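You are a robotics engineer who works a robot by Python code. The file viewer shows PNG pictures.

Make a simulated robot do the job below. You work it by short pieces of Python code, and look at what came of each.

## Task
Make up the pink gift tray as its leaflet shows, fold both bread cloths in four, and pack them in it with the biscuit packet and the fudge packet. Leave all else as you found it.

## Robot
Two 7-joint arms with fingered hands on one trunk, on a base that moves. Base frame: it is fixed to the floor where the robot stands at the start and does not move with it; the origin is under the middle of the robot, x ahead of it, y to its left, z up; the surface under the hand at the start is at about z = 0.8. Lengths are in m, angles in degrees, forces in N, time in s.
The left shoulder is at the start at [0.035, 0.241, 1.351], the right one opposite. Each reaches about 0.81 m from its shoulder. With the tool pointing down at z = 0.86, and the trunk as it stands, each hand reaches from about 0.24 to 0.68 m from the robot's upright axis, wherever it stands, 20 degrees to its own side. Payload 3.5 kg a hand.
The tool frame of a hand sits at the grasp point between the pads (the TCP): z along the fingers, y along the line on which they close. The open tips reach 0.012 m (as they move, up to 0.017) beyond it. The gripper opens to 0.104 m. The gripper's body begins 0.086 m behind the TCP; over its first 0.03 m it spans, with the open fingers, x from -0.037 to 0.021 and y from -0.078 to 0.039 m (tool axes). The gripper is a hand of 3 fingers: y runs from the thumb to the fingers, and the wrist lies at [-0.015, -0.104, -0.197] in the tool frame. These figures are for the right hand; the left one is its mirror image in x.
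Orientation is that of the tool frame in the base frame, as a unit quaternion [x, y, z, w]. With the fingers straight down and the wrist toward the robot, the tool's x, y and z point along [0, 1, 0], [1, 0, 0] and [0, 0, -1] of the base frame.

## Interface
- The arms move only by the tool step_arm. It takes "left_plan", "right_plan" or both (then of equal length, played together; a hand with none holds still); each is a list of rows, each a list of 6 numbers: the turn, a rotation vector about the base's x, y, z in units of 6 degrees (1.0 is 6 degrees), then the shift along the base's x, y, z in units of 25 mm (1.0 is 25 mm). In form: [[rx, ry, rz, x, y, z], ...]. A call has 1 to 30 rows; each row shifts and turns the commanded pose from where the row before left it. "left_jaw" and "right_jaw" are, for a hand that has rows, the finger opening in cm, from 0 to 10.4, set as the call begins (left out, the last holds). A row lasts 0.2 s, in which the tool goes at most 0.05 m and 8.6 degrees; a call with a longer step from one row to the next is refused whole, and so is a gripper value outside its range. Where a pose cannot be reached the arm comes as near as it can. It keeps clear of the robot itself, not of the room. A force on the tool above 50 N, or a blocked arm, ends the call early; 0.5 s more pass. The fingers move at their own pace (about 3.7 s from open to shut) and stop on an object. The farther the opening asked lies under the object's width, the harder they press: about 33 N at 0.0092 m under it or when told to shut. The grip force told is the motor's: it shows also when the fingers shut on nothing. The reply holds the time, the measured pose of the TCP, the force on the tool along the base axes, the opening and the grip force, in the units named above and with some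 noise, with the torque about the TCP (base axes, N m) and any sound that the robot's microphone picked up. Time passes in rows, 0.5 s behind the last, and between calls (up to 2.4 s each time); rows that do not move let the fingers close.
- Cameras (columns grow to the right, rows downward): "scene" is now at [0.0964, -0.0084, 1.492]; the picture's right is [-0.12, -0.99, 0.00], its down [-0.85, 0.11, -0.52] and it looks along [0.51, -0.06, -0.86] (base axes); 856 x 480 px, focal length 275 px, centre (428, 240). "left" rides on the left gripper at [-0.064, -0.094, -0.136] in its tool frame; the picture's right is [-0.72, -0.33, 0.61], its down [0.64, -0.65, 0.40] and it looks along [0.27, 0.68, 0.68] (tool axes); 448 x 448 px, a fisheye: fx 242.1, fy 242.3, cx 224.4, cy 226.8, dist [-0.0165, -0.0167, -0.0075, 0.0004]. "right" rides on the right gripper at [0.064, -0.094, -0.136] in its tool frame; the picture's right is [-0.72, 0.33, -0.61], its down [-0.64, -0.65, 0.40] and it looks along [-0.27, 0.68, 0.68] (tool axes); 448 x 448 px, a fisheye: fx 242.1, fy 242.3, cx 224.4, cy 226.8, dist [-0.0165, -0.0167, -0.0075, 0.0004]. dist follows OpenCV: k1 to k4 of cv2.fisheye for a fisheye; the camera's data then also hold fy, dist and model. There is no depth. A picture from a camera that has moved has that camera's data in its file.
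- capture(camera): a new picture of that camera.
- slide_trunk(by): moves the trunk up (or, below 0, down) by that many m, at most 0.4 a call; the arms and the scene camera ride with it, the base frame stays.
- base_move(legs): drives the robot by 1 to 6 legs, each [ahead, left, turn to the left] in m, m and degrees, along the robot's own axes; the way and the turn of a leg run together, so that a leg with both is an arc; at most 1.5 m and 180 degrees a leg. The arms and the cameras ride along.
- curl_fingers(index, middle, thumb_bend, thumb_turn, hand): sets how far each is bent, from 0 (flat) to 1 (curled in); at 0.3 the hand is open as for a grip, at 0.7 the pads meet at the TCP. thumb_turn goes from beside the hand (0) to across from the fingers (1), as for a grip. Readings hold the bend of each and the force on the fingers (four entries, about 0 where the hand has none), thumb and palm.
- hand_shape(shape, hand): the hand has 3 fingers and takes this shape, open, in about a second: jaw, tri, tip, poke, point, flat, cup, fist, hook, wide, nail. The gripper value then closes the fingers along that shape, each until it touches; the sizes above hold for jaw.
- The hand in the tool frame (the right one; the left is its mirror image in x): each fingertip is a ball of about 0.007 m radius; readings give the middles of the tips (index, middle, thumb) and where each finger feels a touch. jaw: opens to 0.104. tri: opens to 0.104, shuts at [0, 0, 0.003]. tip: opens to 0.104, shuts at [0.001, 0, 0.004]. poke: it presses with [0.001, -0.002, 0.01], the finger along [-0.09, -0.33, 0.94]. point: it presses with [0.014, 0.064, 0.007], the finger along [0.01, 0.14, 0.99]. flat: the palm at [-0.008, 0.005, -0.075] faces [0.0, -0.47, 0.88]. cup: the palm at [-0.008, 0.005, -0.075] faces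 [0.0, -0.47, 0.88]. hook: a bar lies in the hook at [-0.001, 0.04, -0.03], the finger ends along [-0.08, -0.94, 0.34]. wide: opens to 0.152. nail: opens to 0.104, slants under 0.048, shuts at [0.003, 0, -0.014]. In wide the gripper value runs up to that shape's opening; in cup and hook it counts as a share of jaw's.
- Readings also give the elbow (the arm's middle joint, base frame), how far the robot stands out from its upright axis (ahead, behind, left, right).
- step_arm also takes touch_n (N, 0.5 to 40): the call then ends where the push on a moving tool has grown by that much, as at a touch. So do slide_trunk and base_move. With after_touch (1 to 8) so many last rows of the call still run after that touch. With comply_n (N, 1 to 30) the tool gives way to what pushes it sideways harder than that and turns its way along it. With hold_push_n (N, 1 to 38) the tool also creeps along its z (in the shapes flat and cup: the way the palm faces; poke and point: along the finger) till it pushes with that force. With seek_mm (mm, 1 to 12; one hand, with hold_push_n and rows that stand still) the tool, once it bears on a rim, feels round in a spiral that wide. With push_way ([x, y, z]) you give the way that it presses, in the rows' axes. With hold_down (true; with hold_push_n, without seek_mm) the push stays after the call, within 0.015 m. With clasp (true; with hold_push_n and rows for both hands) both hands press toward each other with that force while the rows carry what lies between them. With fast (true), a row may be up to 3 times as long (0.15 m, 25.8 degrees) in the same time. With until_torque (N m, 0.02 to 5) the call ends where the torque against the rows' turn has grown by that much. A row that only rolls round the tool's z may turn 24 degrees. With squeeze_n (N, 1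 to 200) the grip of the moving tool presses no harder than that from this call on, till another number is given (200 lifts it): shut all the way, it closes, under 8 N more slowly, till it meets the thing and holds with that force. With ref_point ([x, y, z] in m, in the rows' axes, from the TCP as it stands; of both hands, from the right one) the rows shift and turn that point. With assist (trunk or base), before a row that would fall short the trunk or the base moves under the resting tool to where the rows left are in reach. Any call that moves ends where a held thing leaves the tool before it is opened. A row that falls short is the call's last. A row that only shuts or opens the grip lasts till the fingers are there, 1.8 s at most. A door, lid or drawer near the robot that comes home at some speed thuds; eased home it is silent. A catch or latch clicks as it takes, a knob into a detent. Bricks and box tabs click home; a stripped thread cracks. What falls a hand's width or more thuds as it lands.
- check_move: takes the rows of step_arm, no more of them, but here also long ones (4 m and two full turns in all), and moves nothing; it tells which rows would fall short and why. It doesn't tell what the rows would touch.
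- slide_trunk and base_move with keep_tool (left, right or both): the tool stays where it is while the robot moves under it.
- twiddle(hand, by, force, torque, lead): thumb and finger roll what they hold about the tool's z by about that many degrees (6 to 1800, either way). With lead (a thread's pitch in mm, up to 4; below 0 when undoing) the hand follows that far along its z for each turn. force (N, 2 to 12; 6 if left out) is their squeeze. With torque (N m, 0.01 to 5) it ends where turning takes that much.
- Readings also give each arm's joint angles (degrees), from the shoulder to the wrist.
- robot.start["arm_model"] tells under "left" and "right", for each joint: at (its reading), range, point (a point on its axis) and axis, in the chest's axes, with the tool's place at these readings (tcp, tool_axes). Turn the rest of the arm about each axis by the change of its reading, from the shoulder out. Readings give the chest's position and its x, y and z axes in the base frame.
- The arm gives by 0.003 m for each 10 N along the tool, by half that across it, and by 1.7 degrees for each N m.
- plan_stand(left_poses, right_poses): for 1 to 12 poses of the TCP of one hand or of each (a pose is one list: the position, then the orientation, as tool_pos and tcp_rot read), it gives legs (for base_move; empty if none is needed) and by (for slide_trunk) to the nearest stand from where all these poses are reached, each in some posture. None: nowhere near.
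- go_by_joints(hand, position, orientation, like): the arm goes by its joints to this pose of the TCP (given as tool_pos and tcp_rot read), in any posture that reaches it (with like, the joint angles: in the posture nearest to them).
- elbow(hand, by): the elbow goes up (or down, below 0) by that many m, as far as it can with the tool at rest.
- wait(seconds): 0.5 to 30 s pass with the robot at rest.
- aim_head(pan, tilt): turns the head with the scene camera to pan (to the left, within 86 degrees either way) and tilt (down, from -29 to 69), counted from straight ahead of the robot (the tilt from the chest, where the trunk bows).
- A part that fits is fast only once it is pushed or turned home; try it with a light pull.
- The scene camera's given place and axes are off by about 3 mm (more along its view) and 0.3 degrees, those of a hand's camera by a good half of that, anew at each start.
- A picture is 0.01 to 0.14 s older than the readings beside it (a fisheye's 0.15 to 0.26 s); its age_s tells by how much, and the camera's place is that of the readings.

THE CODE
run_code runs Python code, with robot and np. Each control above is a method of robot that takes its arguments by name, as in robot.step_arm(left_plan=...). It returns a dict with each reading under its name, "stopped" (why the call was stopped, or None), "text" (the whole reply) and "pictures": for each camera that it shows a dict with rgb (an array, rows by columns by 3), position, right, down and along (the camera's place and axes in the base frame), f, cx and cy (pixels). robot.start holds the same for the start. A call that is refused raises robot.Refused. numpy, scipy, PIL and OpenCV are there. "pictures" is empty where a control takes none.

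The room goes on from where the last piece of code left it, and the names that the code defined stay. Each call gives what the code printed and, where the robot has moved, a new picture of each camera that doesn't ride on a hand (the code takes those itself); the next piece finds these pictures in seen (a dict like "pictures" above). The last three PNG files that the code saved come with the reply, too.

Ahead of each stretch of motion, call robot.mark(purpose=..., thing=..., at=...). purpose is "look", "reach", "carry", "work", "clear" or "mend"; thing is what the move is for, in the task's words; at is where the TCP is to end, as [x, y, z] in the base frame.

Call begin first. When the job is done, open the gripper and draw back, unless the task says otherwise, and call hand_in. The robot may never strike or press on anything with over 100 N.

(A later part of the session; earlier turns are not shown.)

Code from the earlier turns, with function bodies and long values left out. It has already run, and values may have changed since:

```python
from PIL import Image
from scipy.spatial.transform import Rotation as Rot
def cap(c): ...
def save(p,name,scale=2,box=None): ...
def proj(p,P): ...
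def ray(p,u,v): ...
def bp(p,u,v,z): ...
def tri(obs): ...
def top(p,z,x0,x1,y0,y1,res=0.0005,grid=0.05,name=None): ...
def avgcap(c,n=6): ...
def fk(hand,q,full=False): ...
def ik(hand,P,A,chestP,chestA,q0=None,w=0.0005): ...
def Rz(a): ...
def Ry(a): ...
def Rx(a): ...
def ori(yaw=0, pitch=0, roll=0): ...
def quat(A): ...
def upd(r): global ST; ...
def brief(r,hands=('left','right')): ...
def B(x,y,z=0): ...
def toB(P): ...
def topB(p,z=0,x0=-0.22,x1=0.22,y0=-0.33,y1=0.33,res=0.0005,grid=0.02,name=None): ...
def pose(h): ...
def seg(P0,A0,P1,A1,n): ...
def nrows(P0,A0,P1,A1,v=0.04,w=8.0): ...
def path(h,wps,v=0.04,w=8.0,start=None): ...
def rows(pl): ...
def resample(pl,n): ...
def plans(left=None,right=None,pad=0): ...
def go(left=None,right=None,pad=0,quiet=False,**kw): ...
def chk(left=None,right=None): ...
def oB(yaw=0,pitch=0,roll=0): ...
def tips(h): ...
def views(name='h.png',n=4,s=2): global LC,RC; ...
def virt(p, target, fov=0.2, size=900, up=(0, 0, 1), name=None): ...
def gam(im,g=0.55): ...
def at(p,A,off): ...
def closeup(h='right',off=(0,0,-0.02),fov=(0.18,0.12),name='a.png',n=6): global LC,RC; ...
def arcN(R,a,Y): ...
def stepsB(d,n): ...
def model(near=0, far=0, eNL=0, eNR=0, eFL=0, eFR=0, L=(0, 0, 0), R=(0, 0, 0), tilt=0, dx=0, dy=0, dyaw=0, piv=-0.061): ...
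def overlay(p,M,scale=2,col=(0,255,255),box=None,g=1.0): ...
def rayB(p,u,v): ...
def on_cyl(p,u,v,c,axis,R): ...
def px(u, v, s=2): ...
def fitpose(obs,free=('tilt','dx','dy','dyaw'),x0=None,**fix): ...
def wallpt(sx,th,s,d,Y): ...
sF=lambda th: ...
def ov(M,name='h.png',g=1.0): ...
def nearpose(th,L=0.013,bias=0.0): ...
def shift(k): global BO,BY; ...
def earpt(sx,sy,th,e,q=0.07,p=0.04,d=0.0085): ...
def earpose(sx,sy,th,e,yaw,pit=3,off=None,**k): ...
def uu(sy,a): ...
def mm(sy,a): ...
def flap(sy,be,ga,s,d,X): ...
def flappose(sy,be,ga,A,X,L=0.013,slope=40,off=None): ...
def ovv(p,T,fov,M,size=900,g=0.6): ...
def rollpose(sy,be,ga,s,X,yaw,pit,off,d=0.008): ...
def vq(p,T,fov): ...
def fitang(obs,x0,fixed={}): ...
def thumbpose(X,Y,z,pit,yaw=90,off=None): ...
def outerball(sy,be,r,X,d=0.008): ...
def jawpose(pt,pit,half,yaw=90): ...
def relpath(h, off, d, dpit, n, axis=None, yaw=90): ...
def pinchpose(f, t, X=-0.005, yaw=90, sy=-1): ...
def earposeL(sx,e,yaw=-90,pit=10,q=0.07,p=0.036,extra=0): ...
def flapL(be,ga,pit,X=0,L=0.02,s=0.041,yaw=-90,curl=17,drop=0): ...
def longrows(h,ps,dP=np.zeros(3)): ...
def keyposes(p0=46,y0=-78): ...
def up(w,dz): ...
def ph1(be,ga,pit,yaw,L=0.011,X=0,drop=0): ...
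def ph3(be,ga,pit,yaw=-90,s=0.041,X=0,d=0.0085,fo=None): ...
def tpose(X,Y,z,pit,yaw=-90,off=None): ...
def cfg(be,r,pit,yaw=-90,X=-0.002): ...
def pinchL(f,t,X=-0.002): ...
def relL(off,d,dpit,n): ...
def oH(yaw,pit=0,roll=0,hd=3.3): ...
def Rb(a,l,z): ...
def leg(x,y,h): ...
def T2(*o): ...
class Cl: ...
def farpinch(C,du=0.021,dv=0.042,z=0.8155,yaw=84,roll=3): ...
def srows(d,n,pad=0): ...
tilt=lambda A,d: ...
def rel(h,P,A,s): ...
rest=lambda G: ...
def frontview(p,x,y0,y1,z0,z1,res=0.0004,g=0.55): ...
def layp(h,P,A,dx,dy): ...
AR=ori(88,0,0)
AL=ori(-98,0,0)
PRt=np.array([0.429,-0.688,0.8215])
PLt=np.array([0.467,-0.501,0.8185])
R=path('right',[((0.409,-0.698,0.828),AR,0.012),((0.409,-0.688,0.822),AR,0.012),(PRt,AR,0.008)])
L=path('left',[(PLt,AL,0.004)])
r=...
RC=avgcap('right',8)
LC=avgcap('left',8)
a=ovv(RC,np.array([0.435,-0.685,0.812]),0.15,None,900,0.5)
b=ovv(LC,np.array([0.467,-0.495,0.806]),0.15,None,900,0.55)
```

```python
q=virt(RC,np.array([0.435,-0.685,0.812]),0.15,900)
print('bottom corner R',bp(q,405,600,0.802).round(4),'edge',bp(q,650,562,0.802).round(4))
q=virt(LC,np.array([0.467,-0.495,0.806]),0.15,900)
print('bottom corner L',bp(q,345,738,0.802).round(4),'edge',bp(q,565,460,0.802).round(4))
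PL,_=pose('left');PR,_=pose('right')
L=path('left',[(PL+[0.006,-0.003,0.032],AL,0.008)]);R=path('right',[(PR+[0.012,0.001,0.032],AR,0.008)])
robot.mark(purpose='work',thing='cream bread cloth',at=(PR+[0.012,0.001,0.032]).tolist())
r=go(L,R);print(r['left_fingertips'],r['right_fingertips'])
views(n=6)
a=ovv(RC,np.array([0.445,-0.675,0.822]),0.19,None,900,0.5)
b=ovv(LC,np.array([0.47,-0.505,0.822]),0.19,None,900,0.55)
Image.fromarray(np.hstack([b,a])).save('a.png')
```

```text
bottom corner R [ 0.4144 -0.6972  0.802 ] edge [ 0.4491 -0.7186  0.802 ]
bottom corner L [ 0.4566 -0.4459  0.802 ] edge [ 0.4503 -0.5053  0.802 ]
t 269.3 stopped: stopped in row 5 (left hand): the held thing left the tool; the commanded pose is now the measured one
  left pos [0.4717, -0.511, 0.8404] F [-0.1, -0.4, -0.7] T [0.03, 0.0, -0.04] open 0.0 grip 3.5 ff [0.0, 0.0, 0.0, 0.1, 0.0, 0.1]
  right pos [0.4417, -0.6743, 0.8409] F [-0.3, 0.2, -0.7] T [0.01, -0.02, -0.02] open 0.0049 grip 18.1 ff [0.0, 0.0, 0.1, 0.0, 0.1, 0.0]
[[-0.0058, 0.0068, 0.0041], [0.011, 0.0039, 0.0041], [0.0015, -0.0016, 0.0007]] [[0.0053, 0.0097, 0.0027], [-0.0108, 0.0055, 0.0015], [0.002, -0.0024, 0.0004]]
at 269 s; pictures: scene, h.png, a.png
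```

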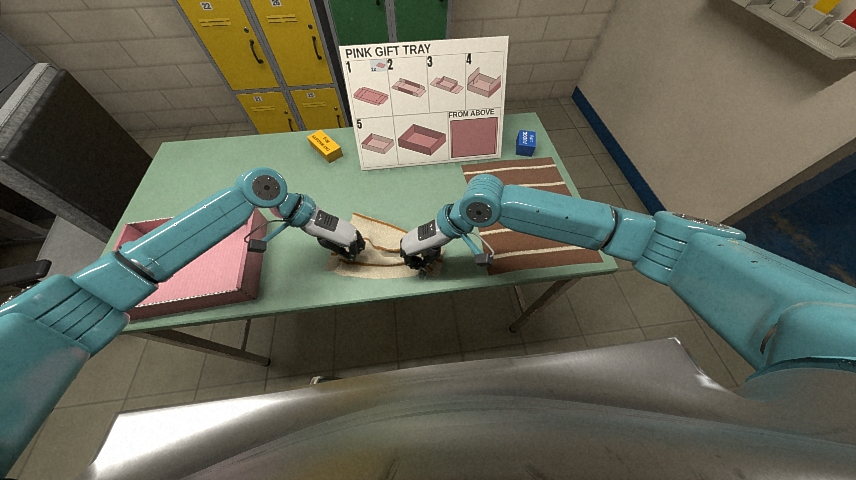

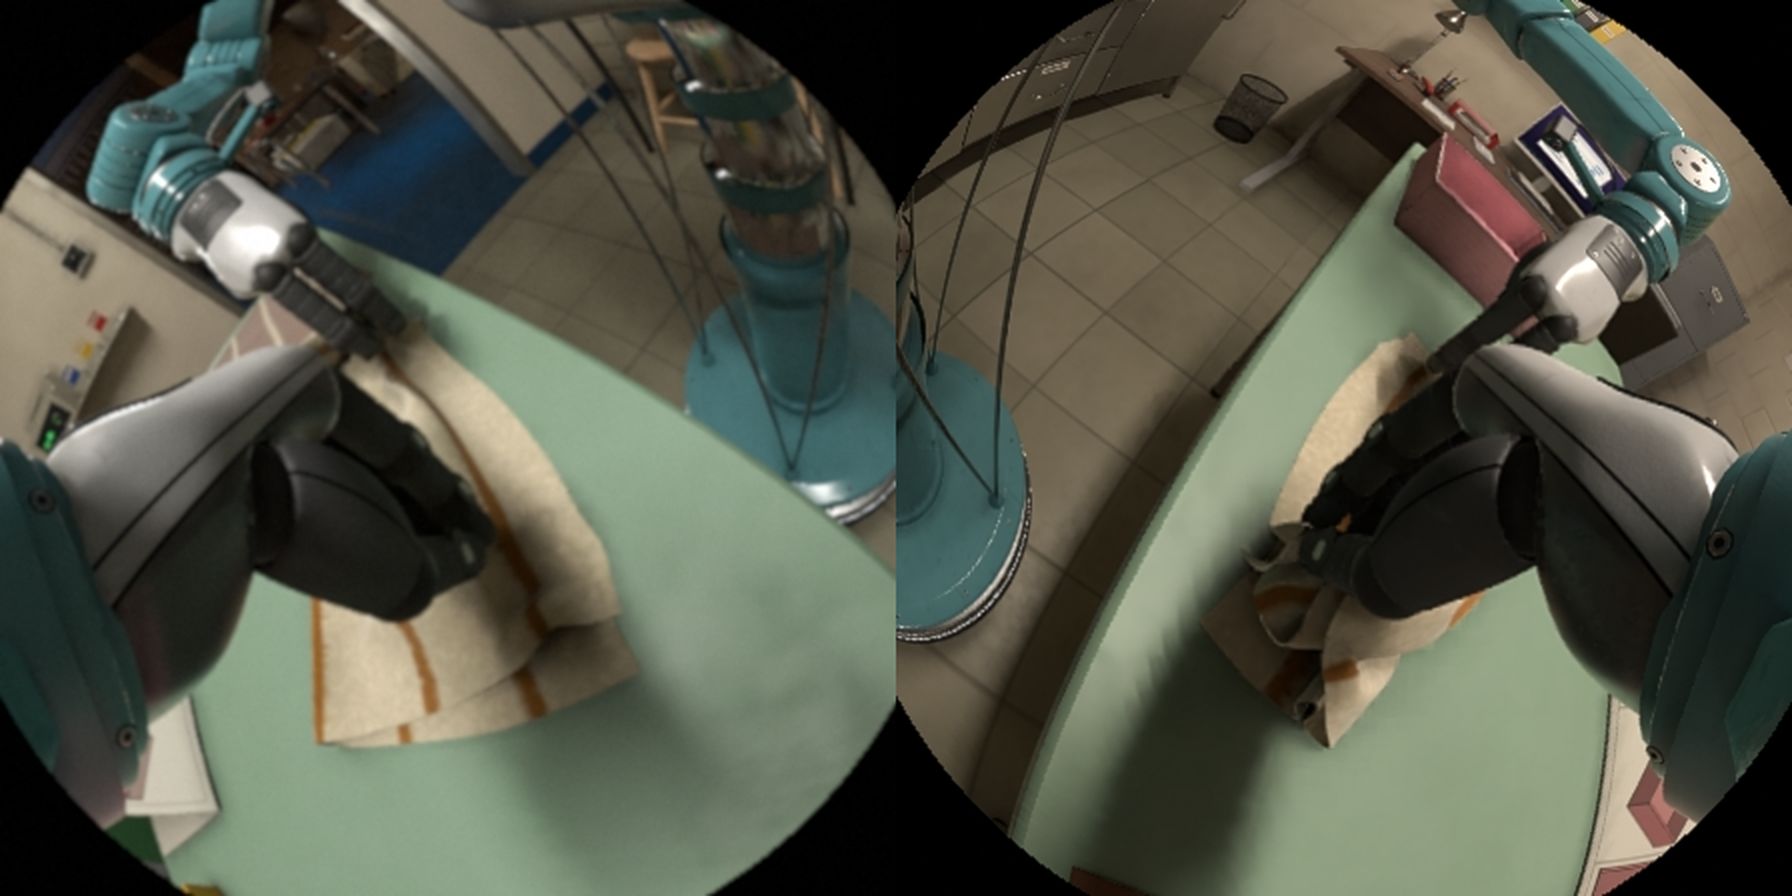

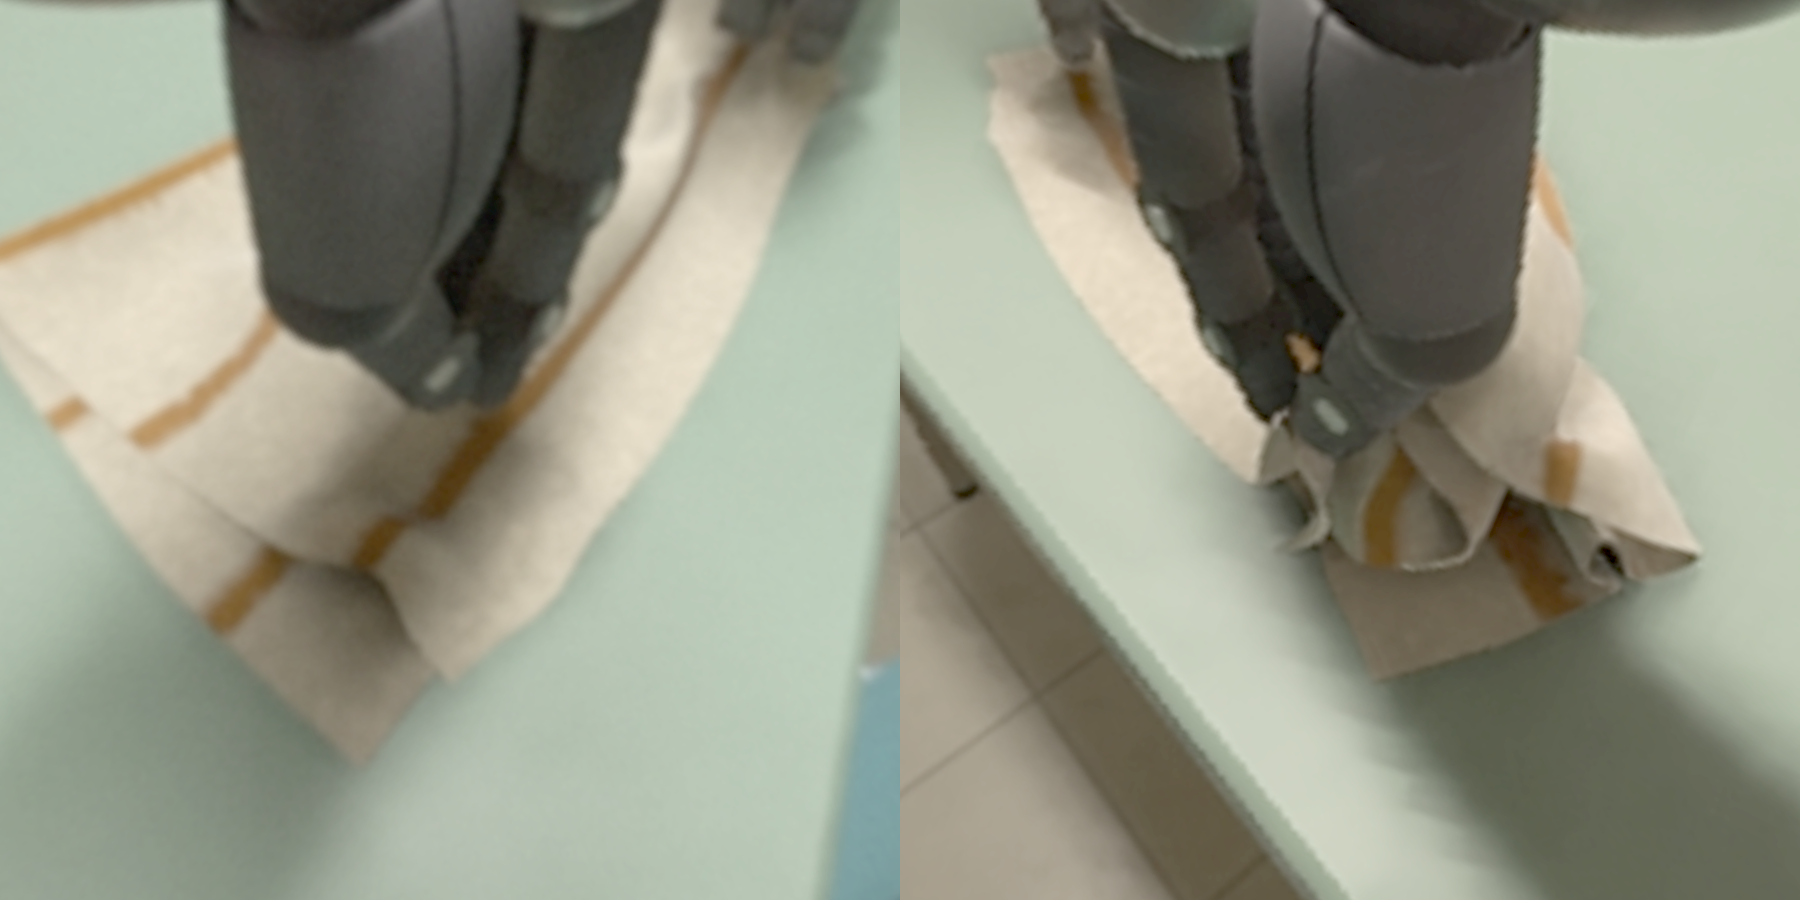

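```python
RC=avgcap('right',14);LC=avgcap('left',10);SC=avgcap('scene',10)
q=virt(RC,np.array([0.445,-0.675,0.822]),0.19,900)
print('bottom corner R',bp(q,475,678,0.802).round(4),'edge',bp(q,425,555,0.802).round(4))
a=ovv(RC,np.array([0.435,-0.685,0.818]),0.10,None,900,0.42)
b=ovv(SC,np.array([0.46,-0.59,0.815]),0.36,None,900,0.7)
Image.fromarray(np.hstack([b,a])).save('a.png')
Image.fromarray(gam(top(LC,0.806,0.39,0.63,-0.70,-0.42,res=0.00025,grid=0.02),0.7)).save('b.png')
```

```text
bottom corner R [ 0.4233 -0.7116  0.802 ] edge [ 0.4322 -0.6826  0.802 ]
at 269 s; pictures: a.png, b.png
```

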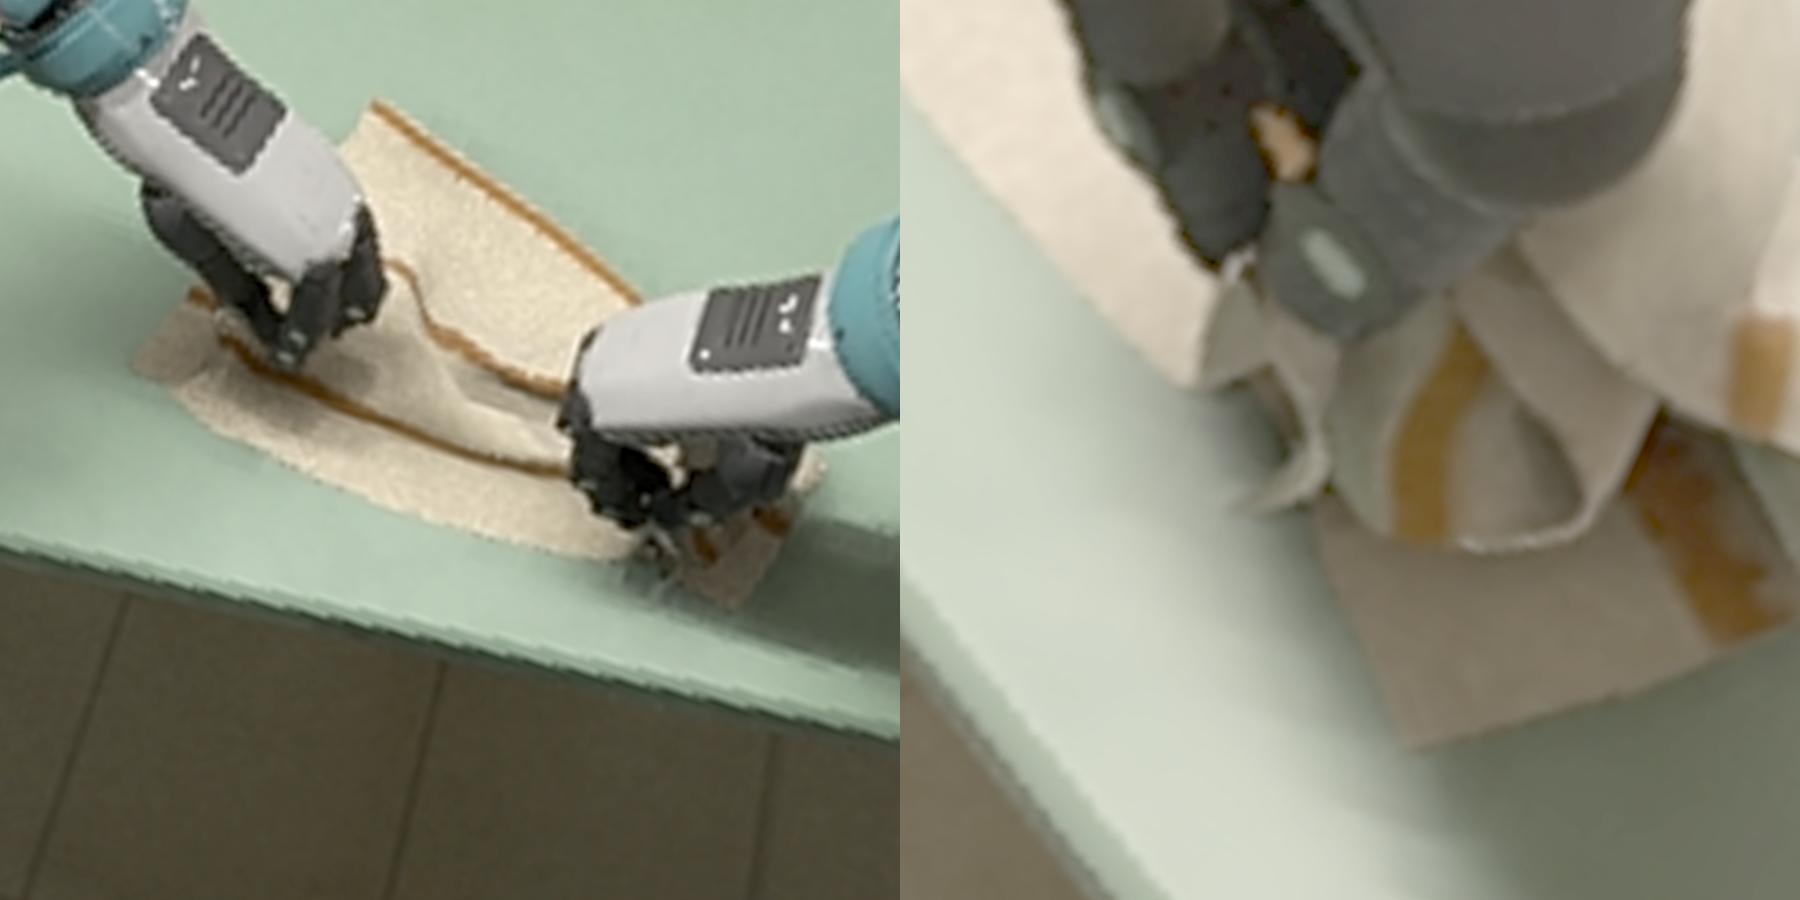

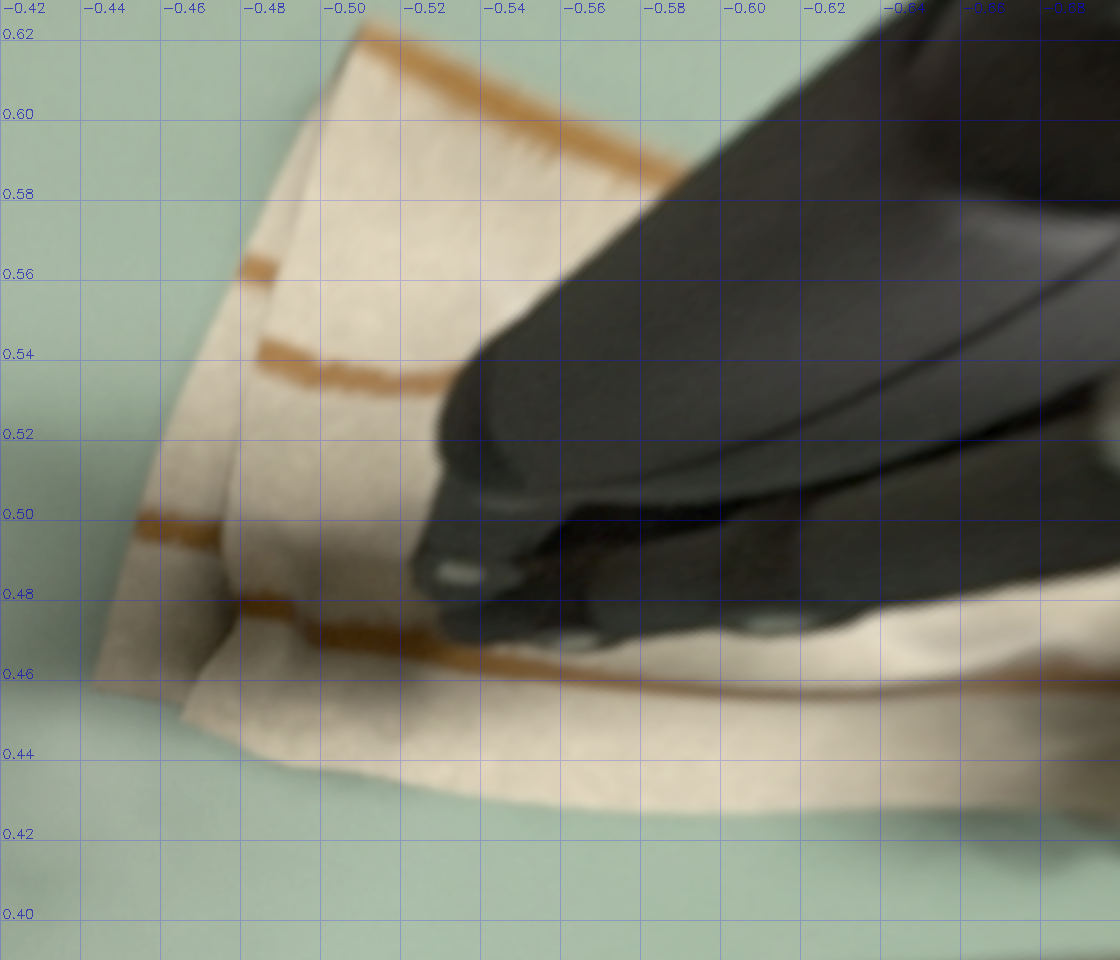

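```python
AL=ori(-98,-3,0)
PLt=np.array([0.4565,-0.5105,0.8185])
PL,_=pose('left')
L=path('left',[(PL+[-0.008,0,-0.004],AL,0.003),(PLt,AL,0.007)])
print(len(L))
robot.mark(purpose='mend',thing='cream bread cloth',at=[0.456,-0.525,0.812])
r=go(L,left_jaw=3.5,pad=1);T0=np.array(r['left_torque'])
r=upd(robot.step_arm(left_plan=srows([0,0,-0.003],2,2),hold_push_n=7,push_way=[0,0,-1]));brief(r,['left']);print(r['left_fingertips'],T0)
LC=avgcap('left',8)
b=ovv(LC,np.array([0.457,-0.505,0.806]),0.15,None,900,0.55);Image.fromarray(b).save('a.png')
```

```text
7
t 271.0 stopped: None
  left pos [0.4559, -0.5099, 0.8183] F [-0.5, 0.0, 0.6] T [0.04, -0.06, 0.05] open 0.0348 grip 0.1 ff [0.0, 0.0, 0.1, 0.0, 0.0, 0.1]
t 272.1 stopped: None
  left pos [0.4562, -0.5116, 0.8137] F [-1.6, 0.7, 7.8] T [-0.08, -0.01, 0.01] open 0.036 grip 0.1 ff [0.0, 0.0, 0.0, 0.1, 0.0, 0.0]
  >> left_mean force: [-1.45, 0.49, 7.92]
  >> right_mean force: [-0.22, -0.11, -0.7]
[[-0.007, 0.0221, 0.0042], [0.0105, 0.0245, 0.0029], [0.0003, -0.0266, 0.0031]] [ 0.04 -0.06  0.05]
at 272 s; pictures: scene, a.png
```

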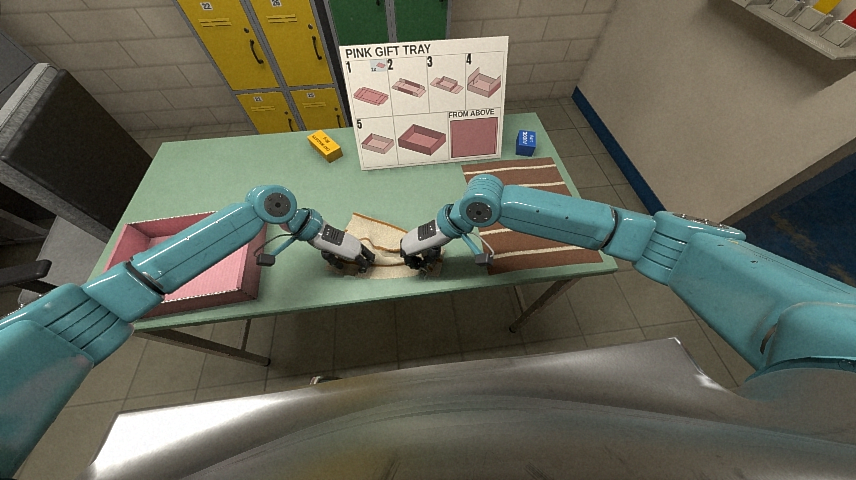

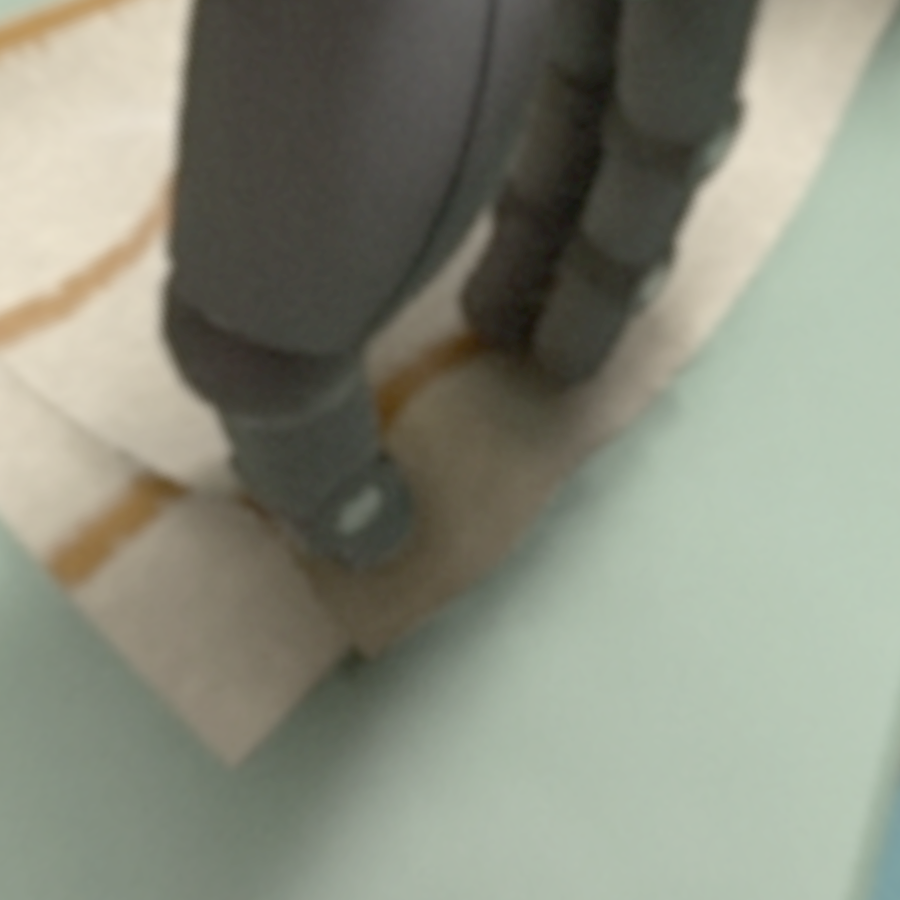

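```python
A2=ori(-98,-6,0);P,A=pose('left')
rv=np.degrees(Rot.from_matrix(A2@A.T).as_rotvec())/6
r=upd(robot.step_arm(left_plan=[np.r_[rv/2,0,0,0].tolist()]*2,hold_push_n=7,push_way=[0,0,-1]));brief(r,['left'])
r=upd(robot.step_arm(left_plan=srows([-0.001,-0.014,0],6,3),left_jaw=0,squeeze_n=12,hold_push_n=7,push_way=[0,0,-1]));brief(r,['left']);print(r['left_fingertips'])
AL=A2
LC=avgcap('left',8)
b=ovv(LC,np.array([0.457,-0.515,0.806]),0.15,None,900,0.55);Image.fromarray(b).save('a.png')
```

```text
t 273.0 stopped: None
  left pos [0.4566, -0.5114, 0.8155] F [-2.0, 0.6, 8.5] T [-0.23, 0.02, -0.02] open 0.036 grip 0.0 ff [0.0, 0.0, 0.1, 0.1, 0.0, 0.0]
t 275.3 stopped: None
  left pos [0.4553, -0.5252, 0.8136] F [-0.8, -0.2, 4.9] T [0.02, -0.03, 0.03] open 0.0 grip 11.9 ff [0.0, 0.1, 0.0, 0.0, 0.1, 0.1]
  >> left_mean force: [-0.68, -0.97, 6.69]
  >> right_mean force: [-0.24, 0.0, -0.77]
[[-0.0057, 0.003, 0.0046], [0.0108, 0.0022, 0.0035], [0.0019, -0.0103, 0.0039]]
at 276 s; pictures: scene, a.png
```

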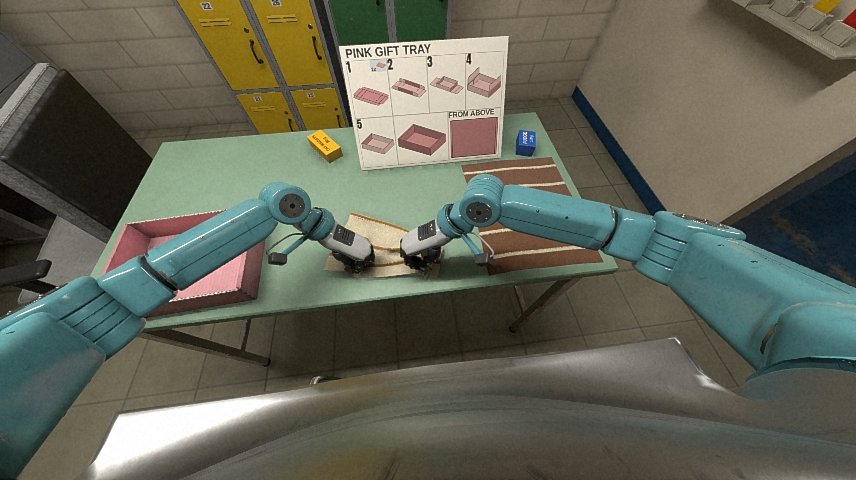

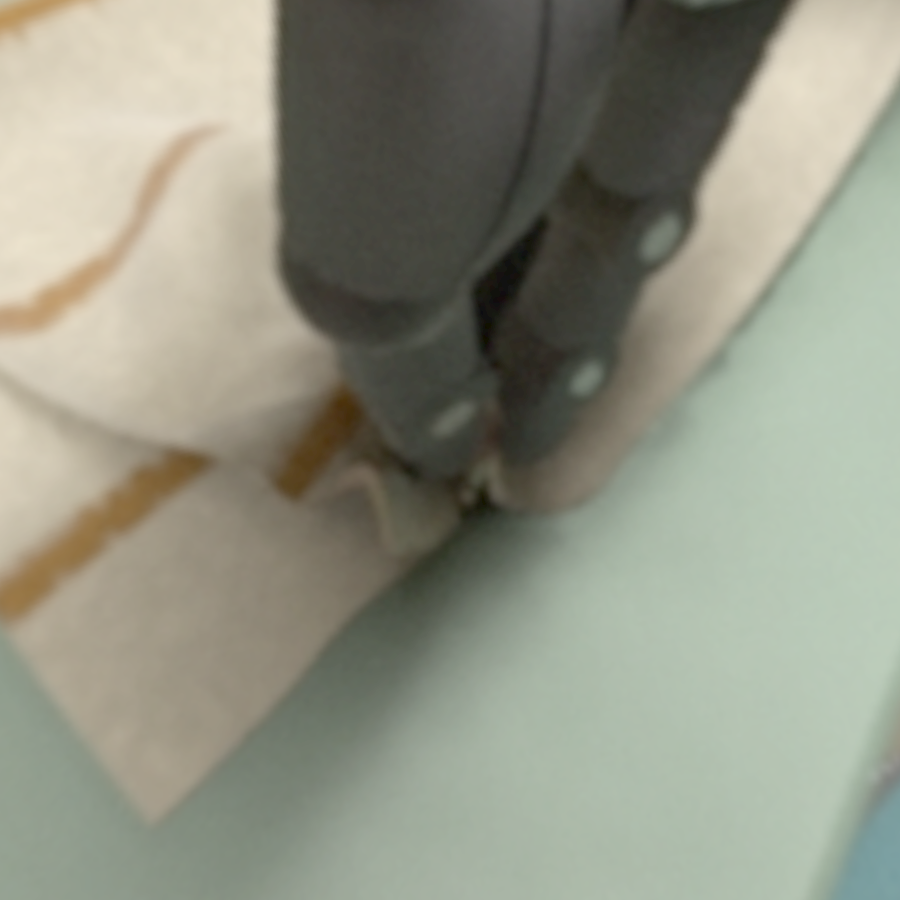

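```python
PL,_=pose('left');PR,_=pose('right')
AL=ori(-94,-3,0);AR=ori(90,0,0)
L=path('left',[(PL+[0.002,0,0.025],None,0.008),((0.492,-0.525,0.915),AL,0.02)])
R=path('right',[(PR+[0.004,0,0.006],None,0.002),((0.485,-0.675,0.915),AR,0.018)])
print(len(L),len(R))
robot.mark(purpose='work',thing='cream bread cloth',at=[0.485,-0.675,0.915])
r=go(L,R);print(r['left_fingertips'],r['right_fingertips'])
views(n=6)
SC=avgcap('scene',8);b=ovv(SC,np.array([0.49,-0.59,0.84]),0.42,None,900,0.7);Image.fromarray(b).save('a.png')
```

```text
10 10
t 278.1 stopped: None
  left pos [0.4916, -0.5243, 0.9121] F [-0.6, -0.5, -0.4] T [0.02, -0.08, 0.03] open 0.0 grip 12.1 ff [0.0, 0.1, 0.0, 0.0, 0.1, 0.0]
  right pos [0.4856, -0.6749, 0.9154] F [-0.3, -0.3, -0.5] T [0.08, -0.04, -0.05] open 0.0052 grip 18.1 ff [0.1, 0.0, 0.0, 0.0, 0.0, 0.0]
[[-0.0101, 0.0009, 0.0043], [0.0111, 0.0036, 0.0024], [0.0023, -0.0099, 0.0038]] [[0.0053, 0.0097, 0.0027], [-0.0108, 0.0055, 0.0015], [0.002, -0.0024, 0.0004]]
at 279 s; pictures: scene, h.png, a.png
```

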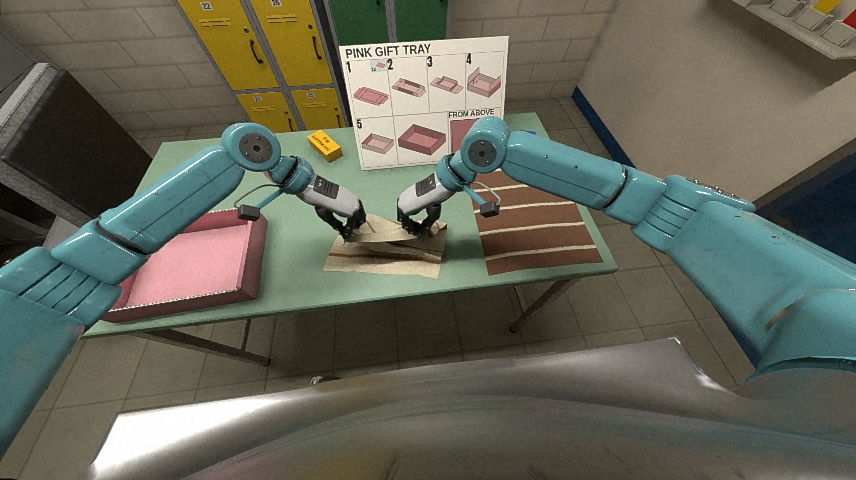

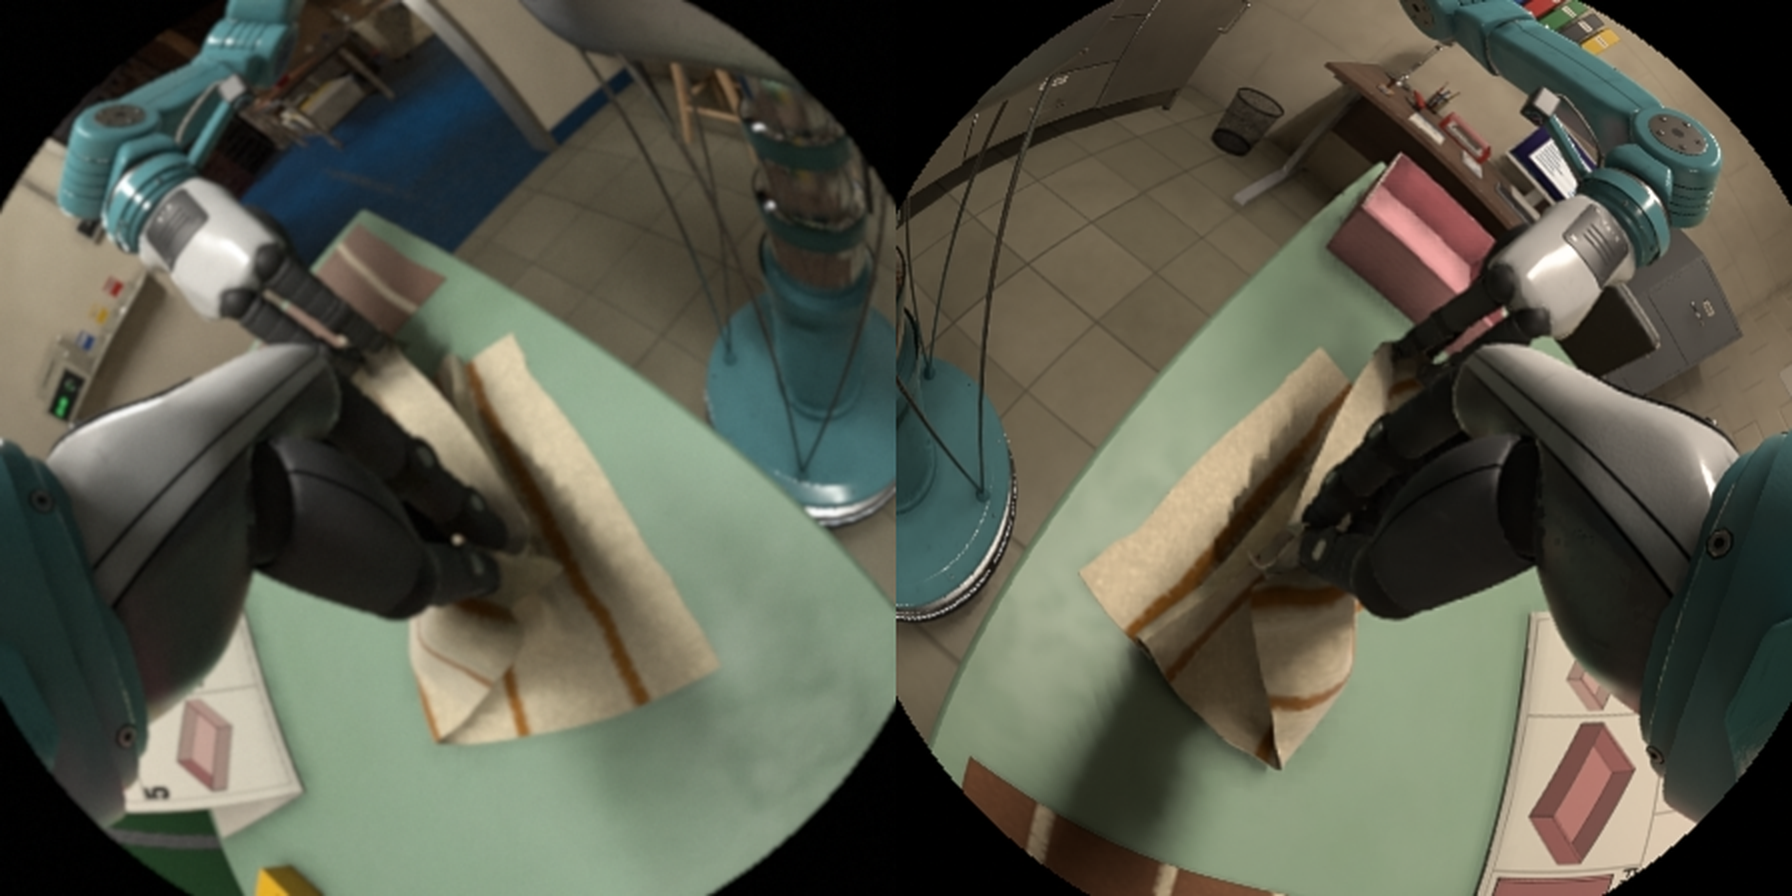

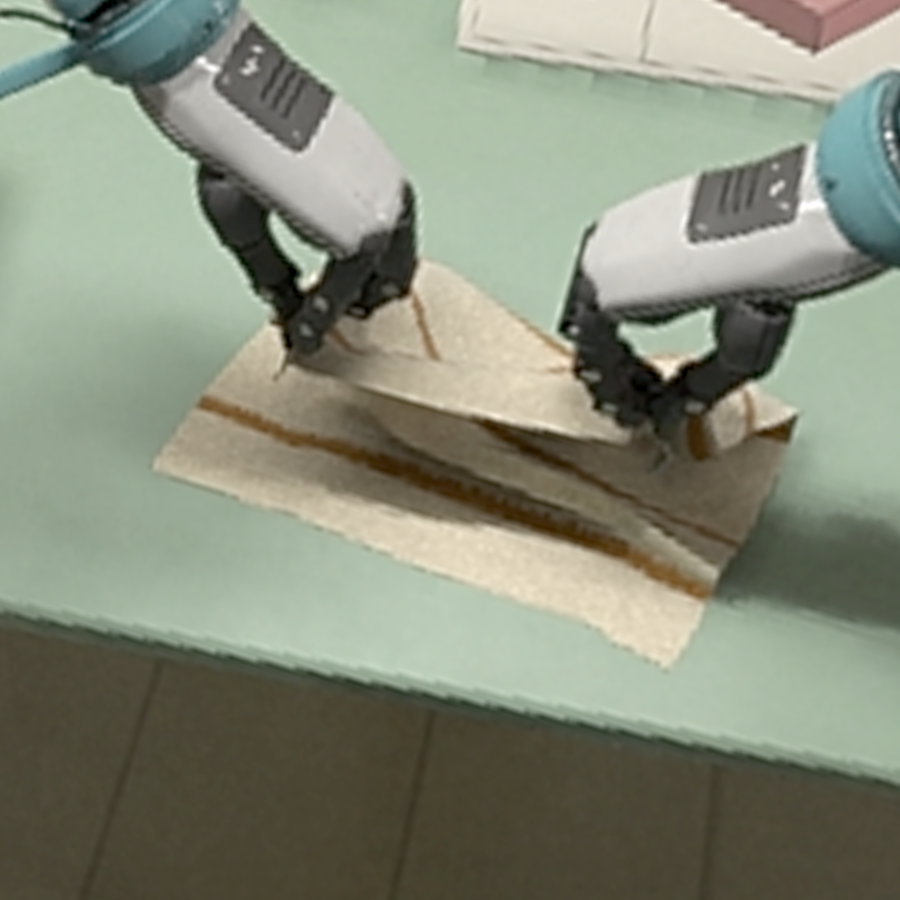

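```python
hd=3.3;U=Rz(hd)@np.array([1.,0,0]);V=Rz(hd)@np.array([0,1.,0])
def two(c,d,AL,AR): return (np.array(c)+V*d/2,AL),(np.array(c)-V*d/2,AR)
for z,pit in [(1.14,0),(1.14,10),(1.14,20)]:
    l,rr=two([0.485,-0.595,z],0.148,ori(hd-90,pit,0),ori(hd+90,pit,0))
    L=path('left',[l],v=0.03);R=path('right',[rr],v=0.03)
    print(z,pit,len(L));r=chk(L,R)
print(robot.capture(camera='left').keys())
```

```text
1.14 0 9
every row is in reach
left fingertips at the last pose, as now bent (base frame): [[0.471, -0.523, 1.136], [0.491, -0.524, 1.137], [0.482, -0.512, 1.136]]
right fingertips at the last pose, as now bent (base frame): [[0.482, -0.66, 1.137], [0.5, -0.663, 1.138], [0.487, -0.672, 1.14]]
1.14 10 9
every row is in reach
left fingertips at the last pose, as now bent (base frame): [[0.471, -0.524, 1.136], [0.492, -0.524, 1.137], [0.482, -0.513, 1.134]]
right fingertips at the last pose, as now bent (base frame): [[0.482, -0.66, 1.138], [0.5, -0.663, 1.139], [0.487, -0.672, 1.139]]
1.14 20 9
every row is in reach
left fingertips at the last pose, as now bent (base frame): [[0.471, -0.524, 1.136], [0.492, -0.525, 1.138], [0.482, -0.514, 1.133]]
right fingertips at the last pose, as now bent (base frame): [[0.482, -0.66, 1.14], [0.5, -0.663, 1.14], [0.487, -0.672, 1.139]]
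dict_keys(['stopped', 'text', 'taken', 'pictures'])
at 279 s; pictures: scene
```

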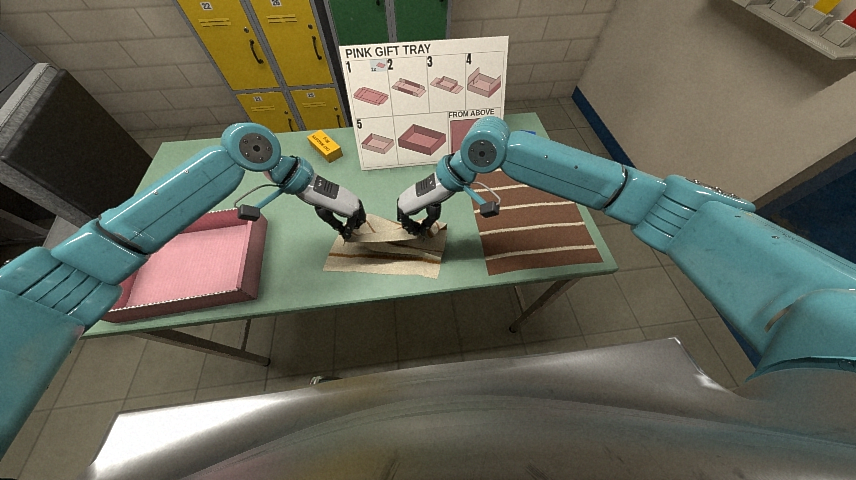

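```python
AL=ori(hd-90,0,0);AR=ori(hd+90,0,0)
w=[two(c,0.147,AL,AR) for c in ([0.535,-0.598,1.0],[0.515,-0.595,1.125])]
L=path('left',[a for a,b in w],v=0.025);R=path('right',[b for a,b in w],v=0.025)
r=chk(L,R)
if 'every row' in r['text']:
    robot.mark(purpose='work',thing='cream bread cloth',at=w[-1][1][0].tolist())
    r=go(L,R);print(r['left_fingertips'],r['right_fingertips'])
    views(n=6)
    SC=avgcap('scene',8);b=ovv(SC,np.array([0.50,-0.59,0.92]),0.5,None,900,0.7);Image.fromarray(b).save('a.png')
```

```text
every row is in reach
left fingertips at the last pose, as now bent (base frame): [[0.502, -0.523, 1.121], [0.522, -0.524, 1.122], [0.512, -0.513, 1.121]]
right fingertips at the last pose, as now bent (base frame): [[0.512, -0.66, 1.121], [0.529, -0.663, 1.122], [0.517, -0.672, 1.124]]
t 281.6 stopped: None
  left pos [0.5108, -0.5216, 1.125] F [-0.2, -0.5, -0.7] T [0.02, -0.01, -0.01] open 0.0 grip 12.4 ff [0.1, 0.1, 0.1, 0.0, 0.0, 0.0]
  right pos [0.5192, -0.669, 1.1239] F [0.3, -0.2, -0.9] T [0.07, 0.06, 0.03] open 0.0052 grip 18.1 ff [0.1, 0.1, 0.1, 0.0, 0.0, 0.0]
[[-0.0101, 0.0009, 0.0043], [0.0111, 0.0036, 0.0024], [0.0023, -0.0099, 0.0038]] [[0.0053, 0.0097, 0.0027], [-0.0108, 0.0055, 0.0015], [0.002, -0.0024, 0.0004]]
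at 284 s; pictures: scene, h.png, a.png
```

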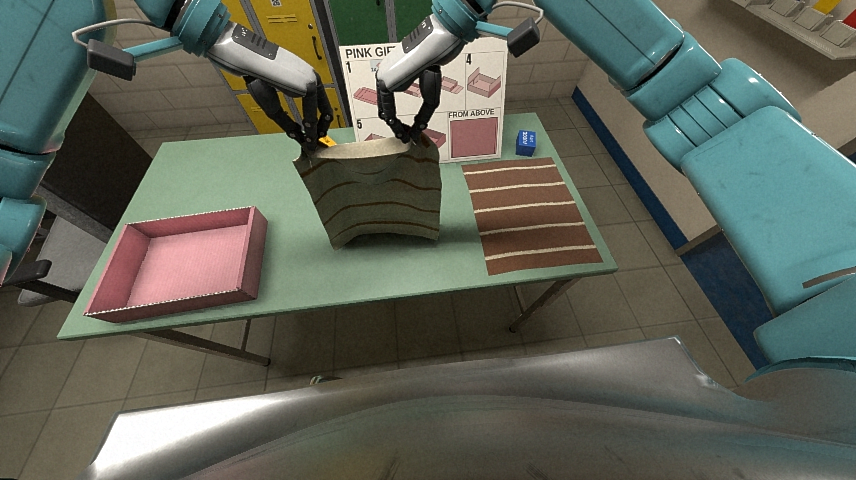

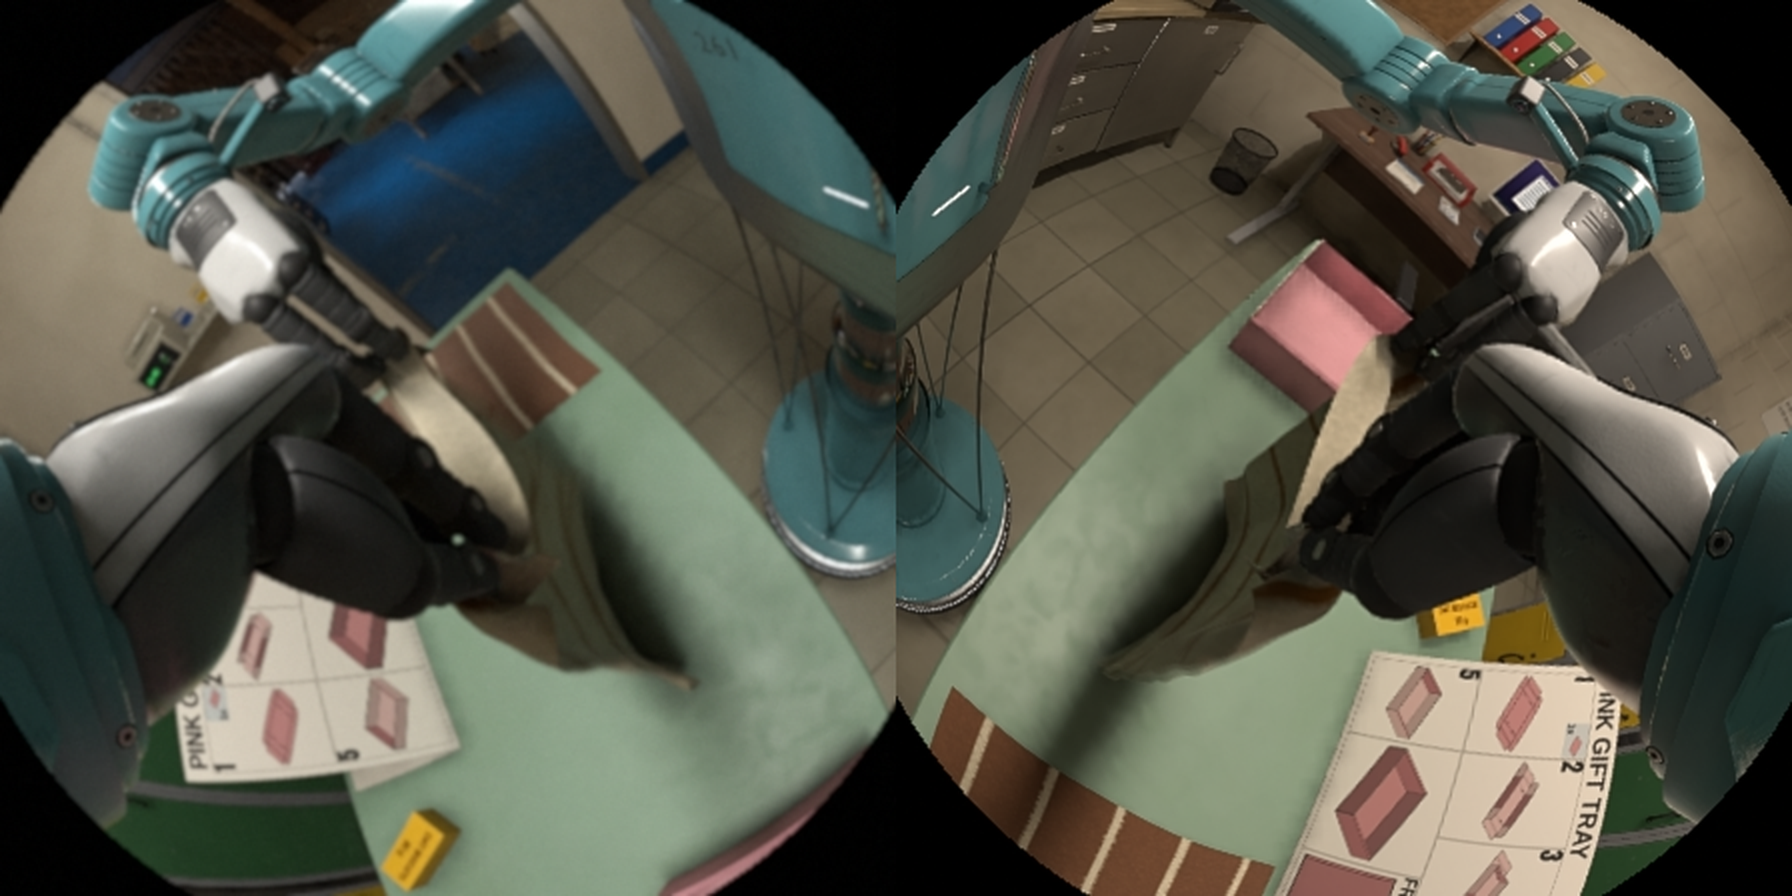

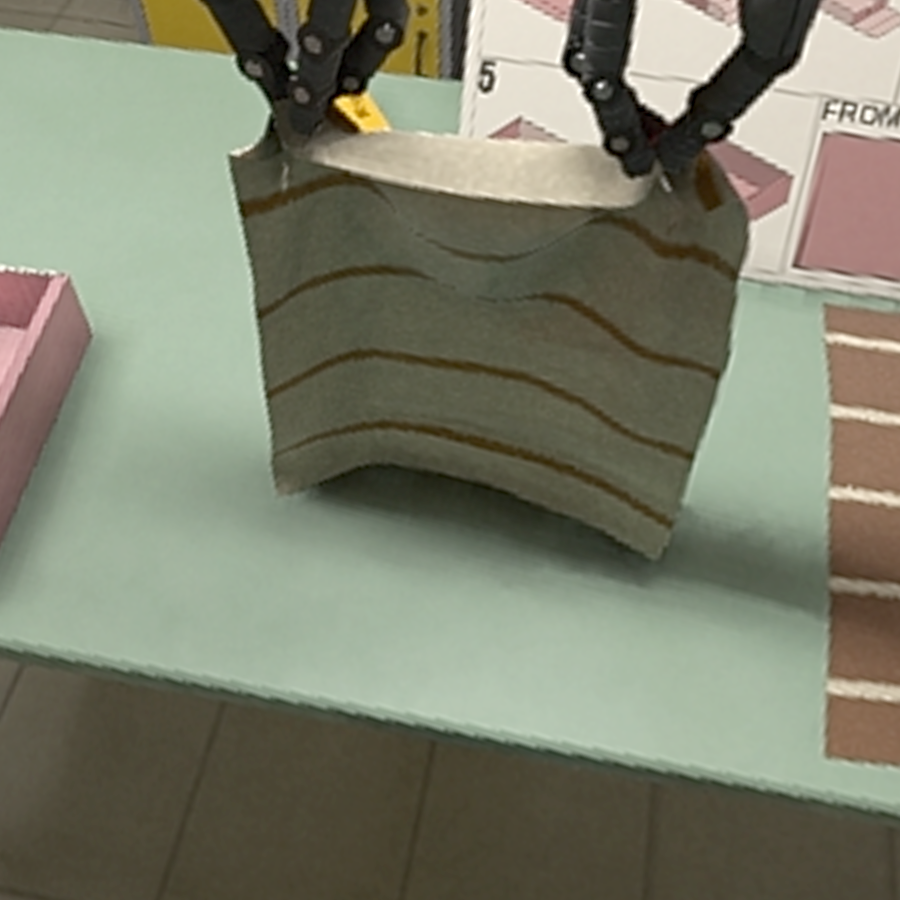

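```python
print('bottom corners',bp(SC,336,248,0.802).round(3),bp(SC,438,239,0.802).round(3),'mid',bp(SC,378,233,0.802).round(3))
cs=[([0.47,-0.597,1.14],0.025),([0.412,-0.60,1.14],0.02),([0.408,-0.60,1.128],0.008),([0.45,-0.598,1.10],0.02),([0.54,-0.593,1.03],0.02),([0.625,-0.588,0.968],0.02)]
w=[(two(c,0.147,AL,AR),v) for c,v in cs]
L=path('left',[(*a,v) for (a,b),v in w]);R=path('right',[(*b,v) for (a,b),v in w])
print(len(L),len(R));r=chk(L,R)
```

```text
bottom corners [ 0.522 -0.469  0.802] [ 0.533 -0.723  0.802] mid [ 0.56  -0.571  0.802]
23 23
every row is in reach
left fingertips at the last pose, as now bent (base frame): [[0.612, -0.517, 0.964], [0.632, -0.518, 0.965], [0.623, -0.506, 0.964]]
right fingertips at the last pose, as now bent (base frame): [[0.622, -0.653, 0.966], [0.64, -0.656, 0.967], [0.627, -0.665, 0.969]]
at 284 s; pictures: scene
```

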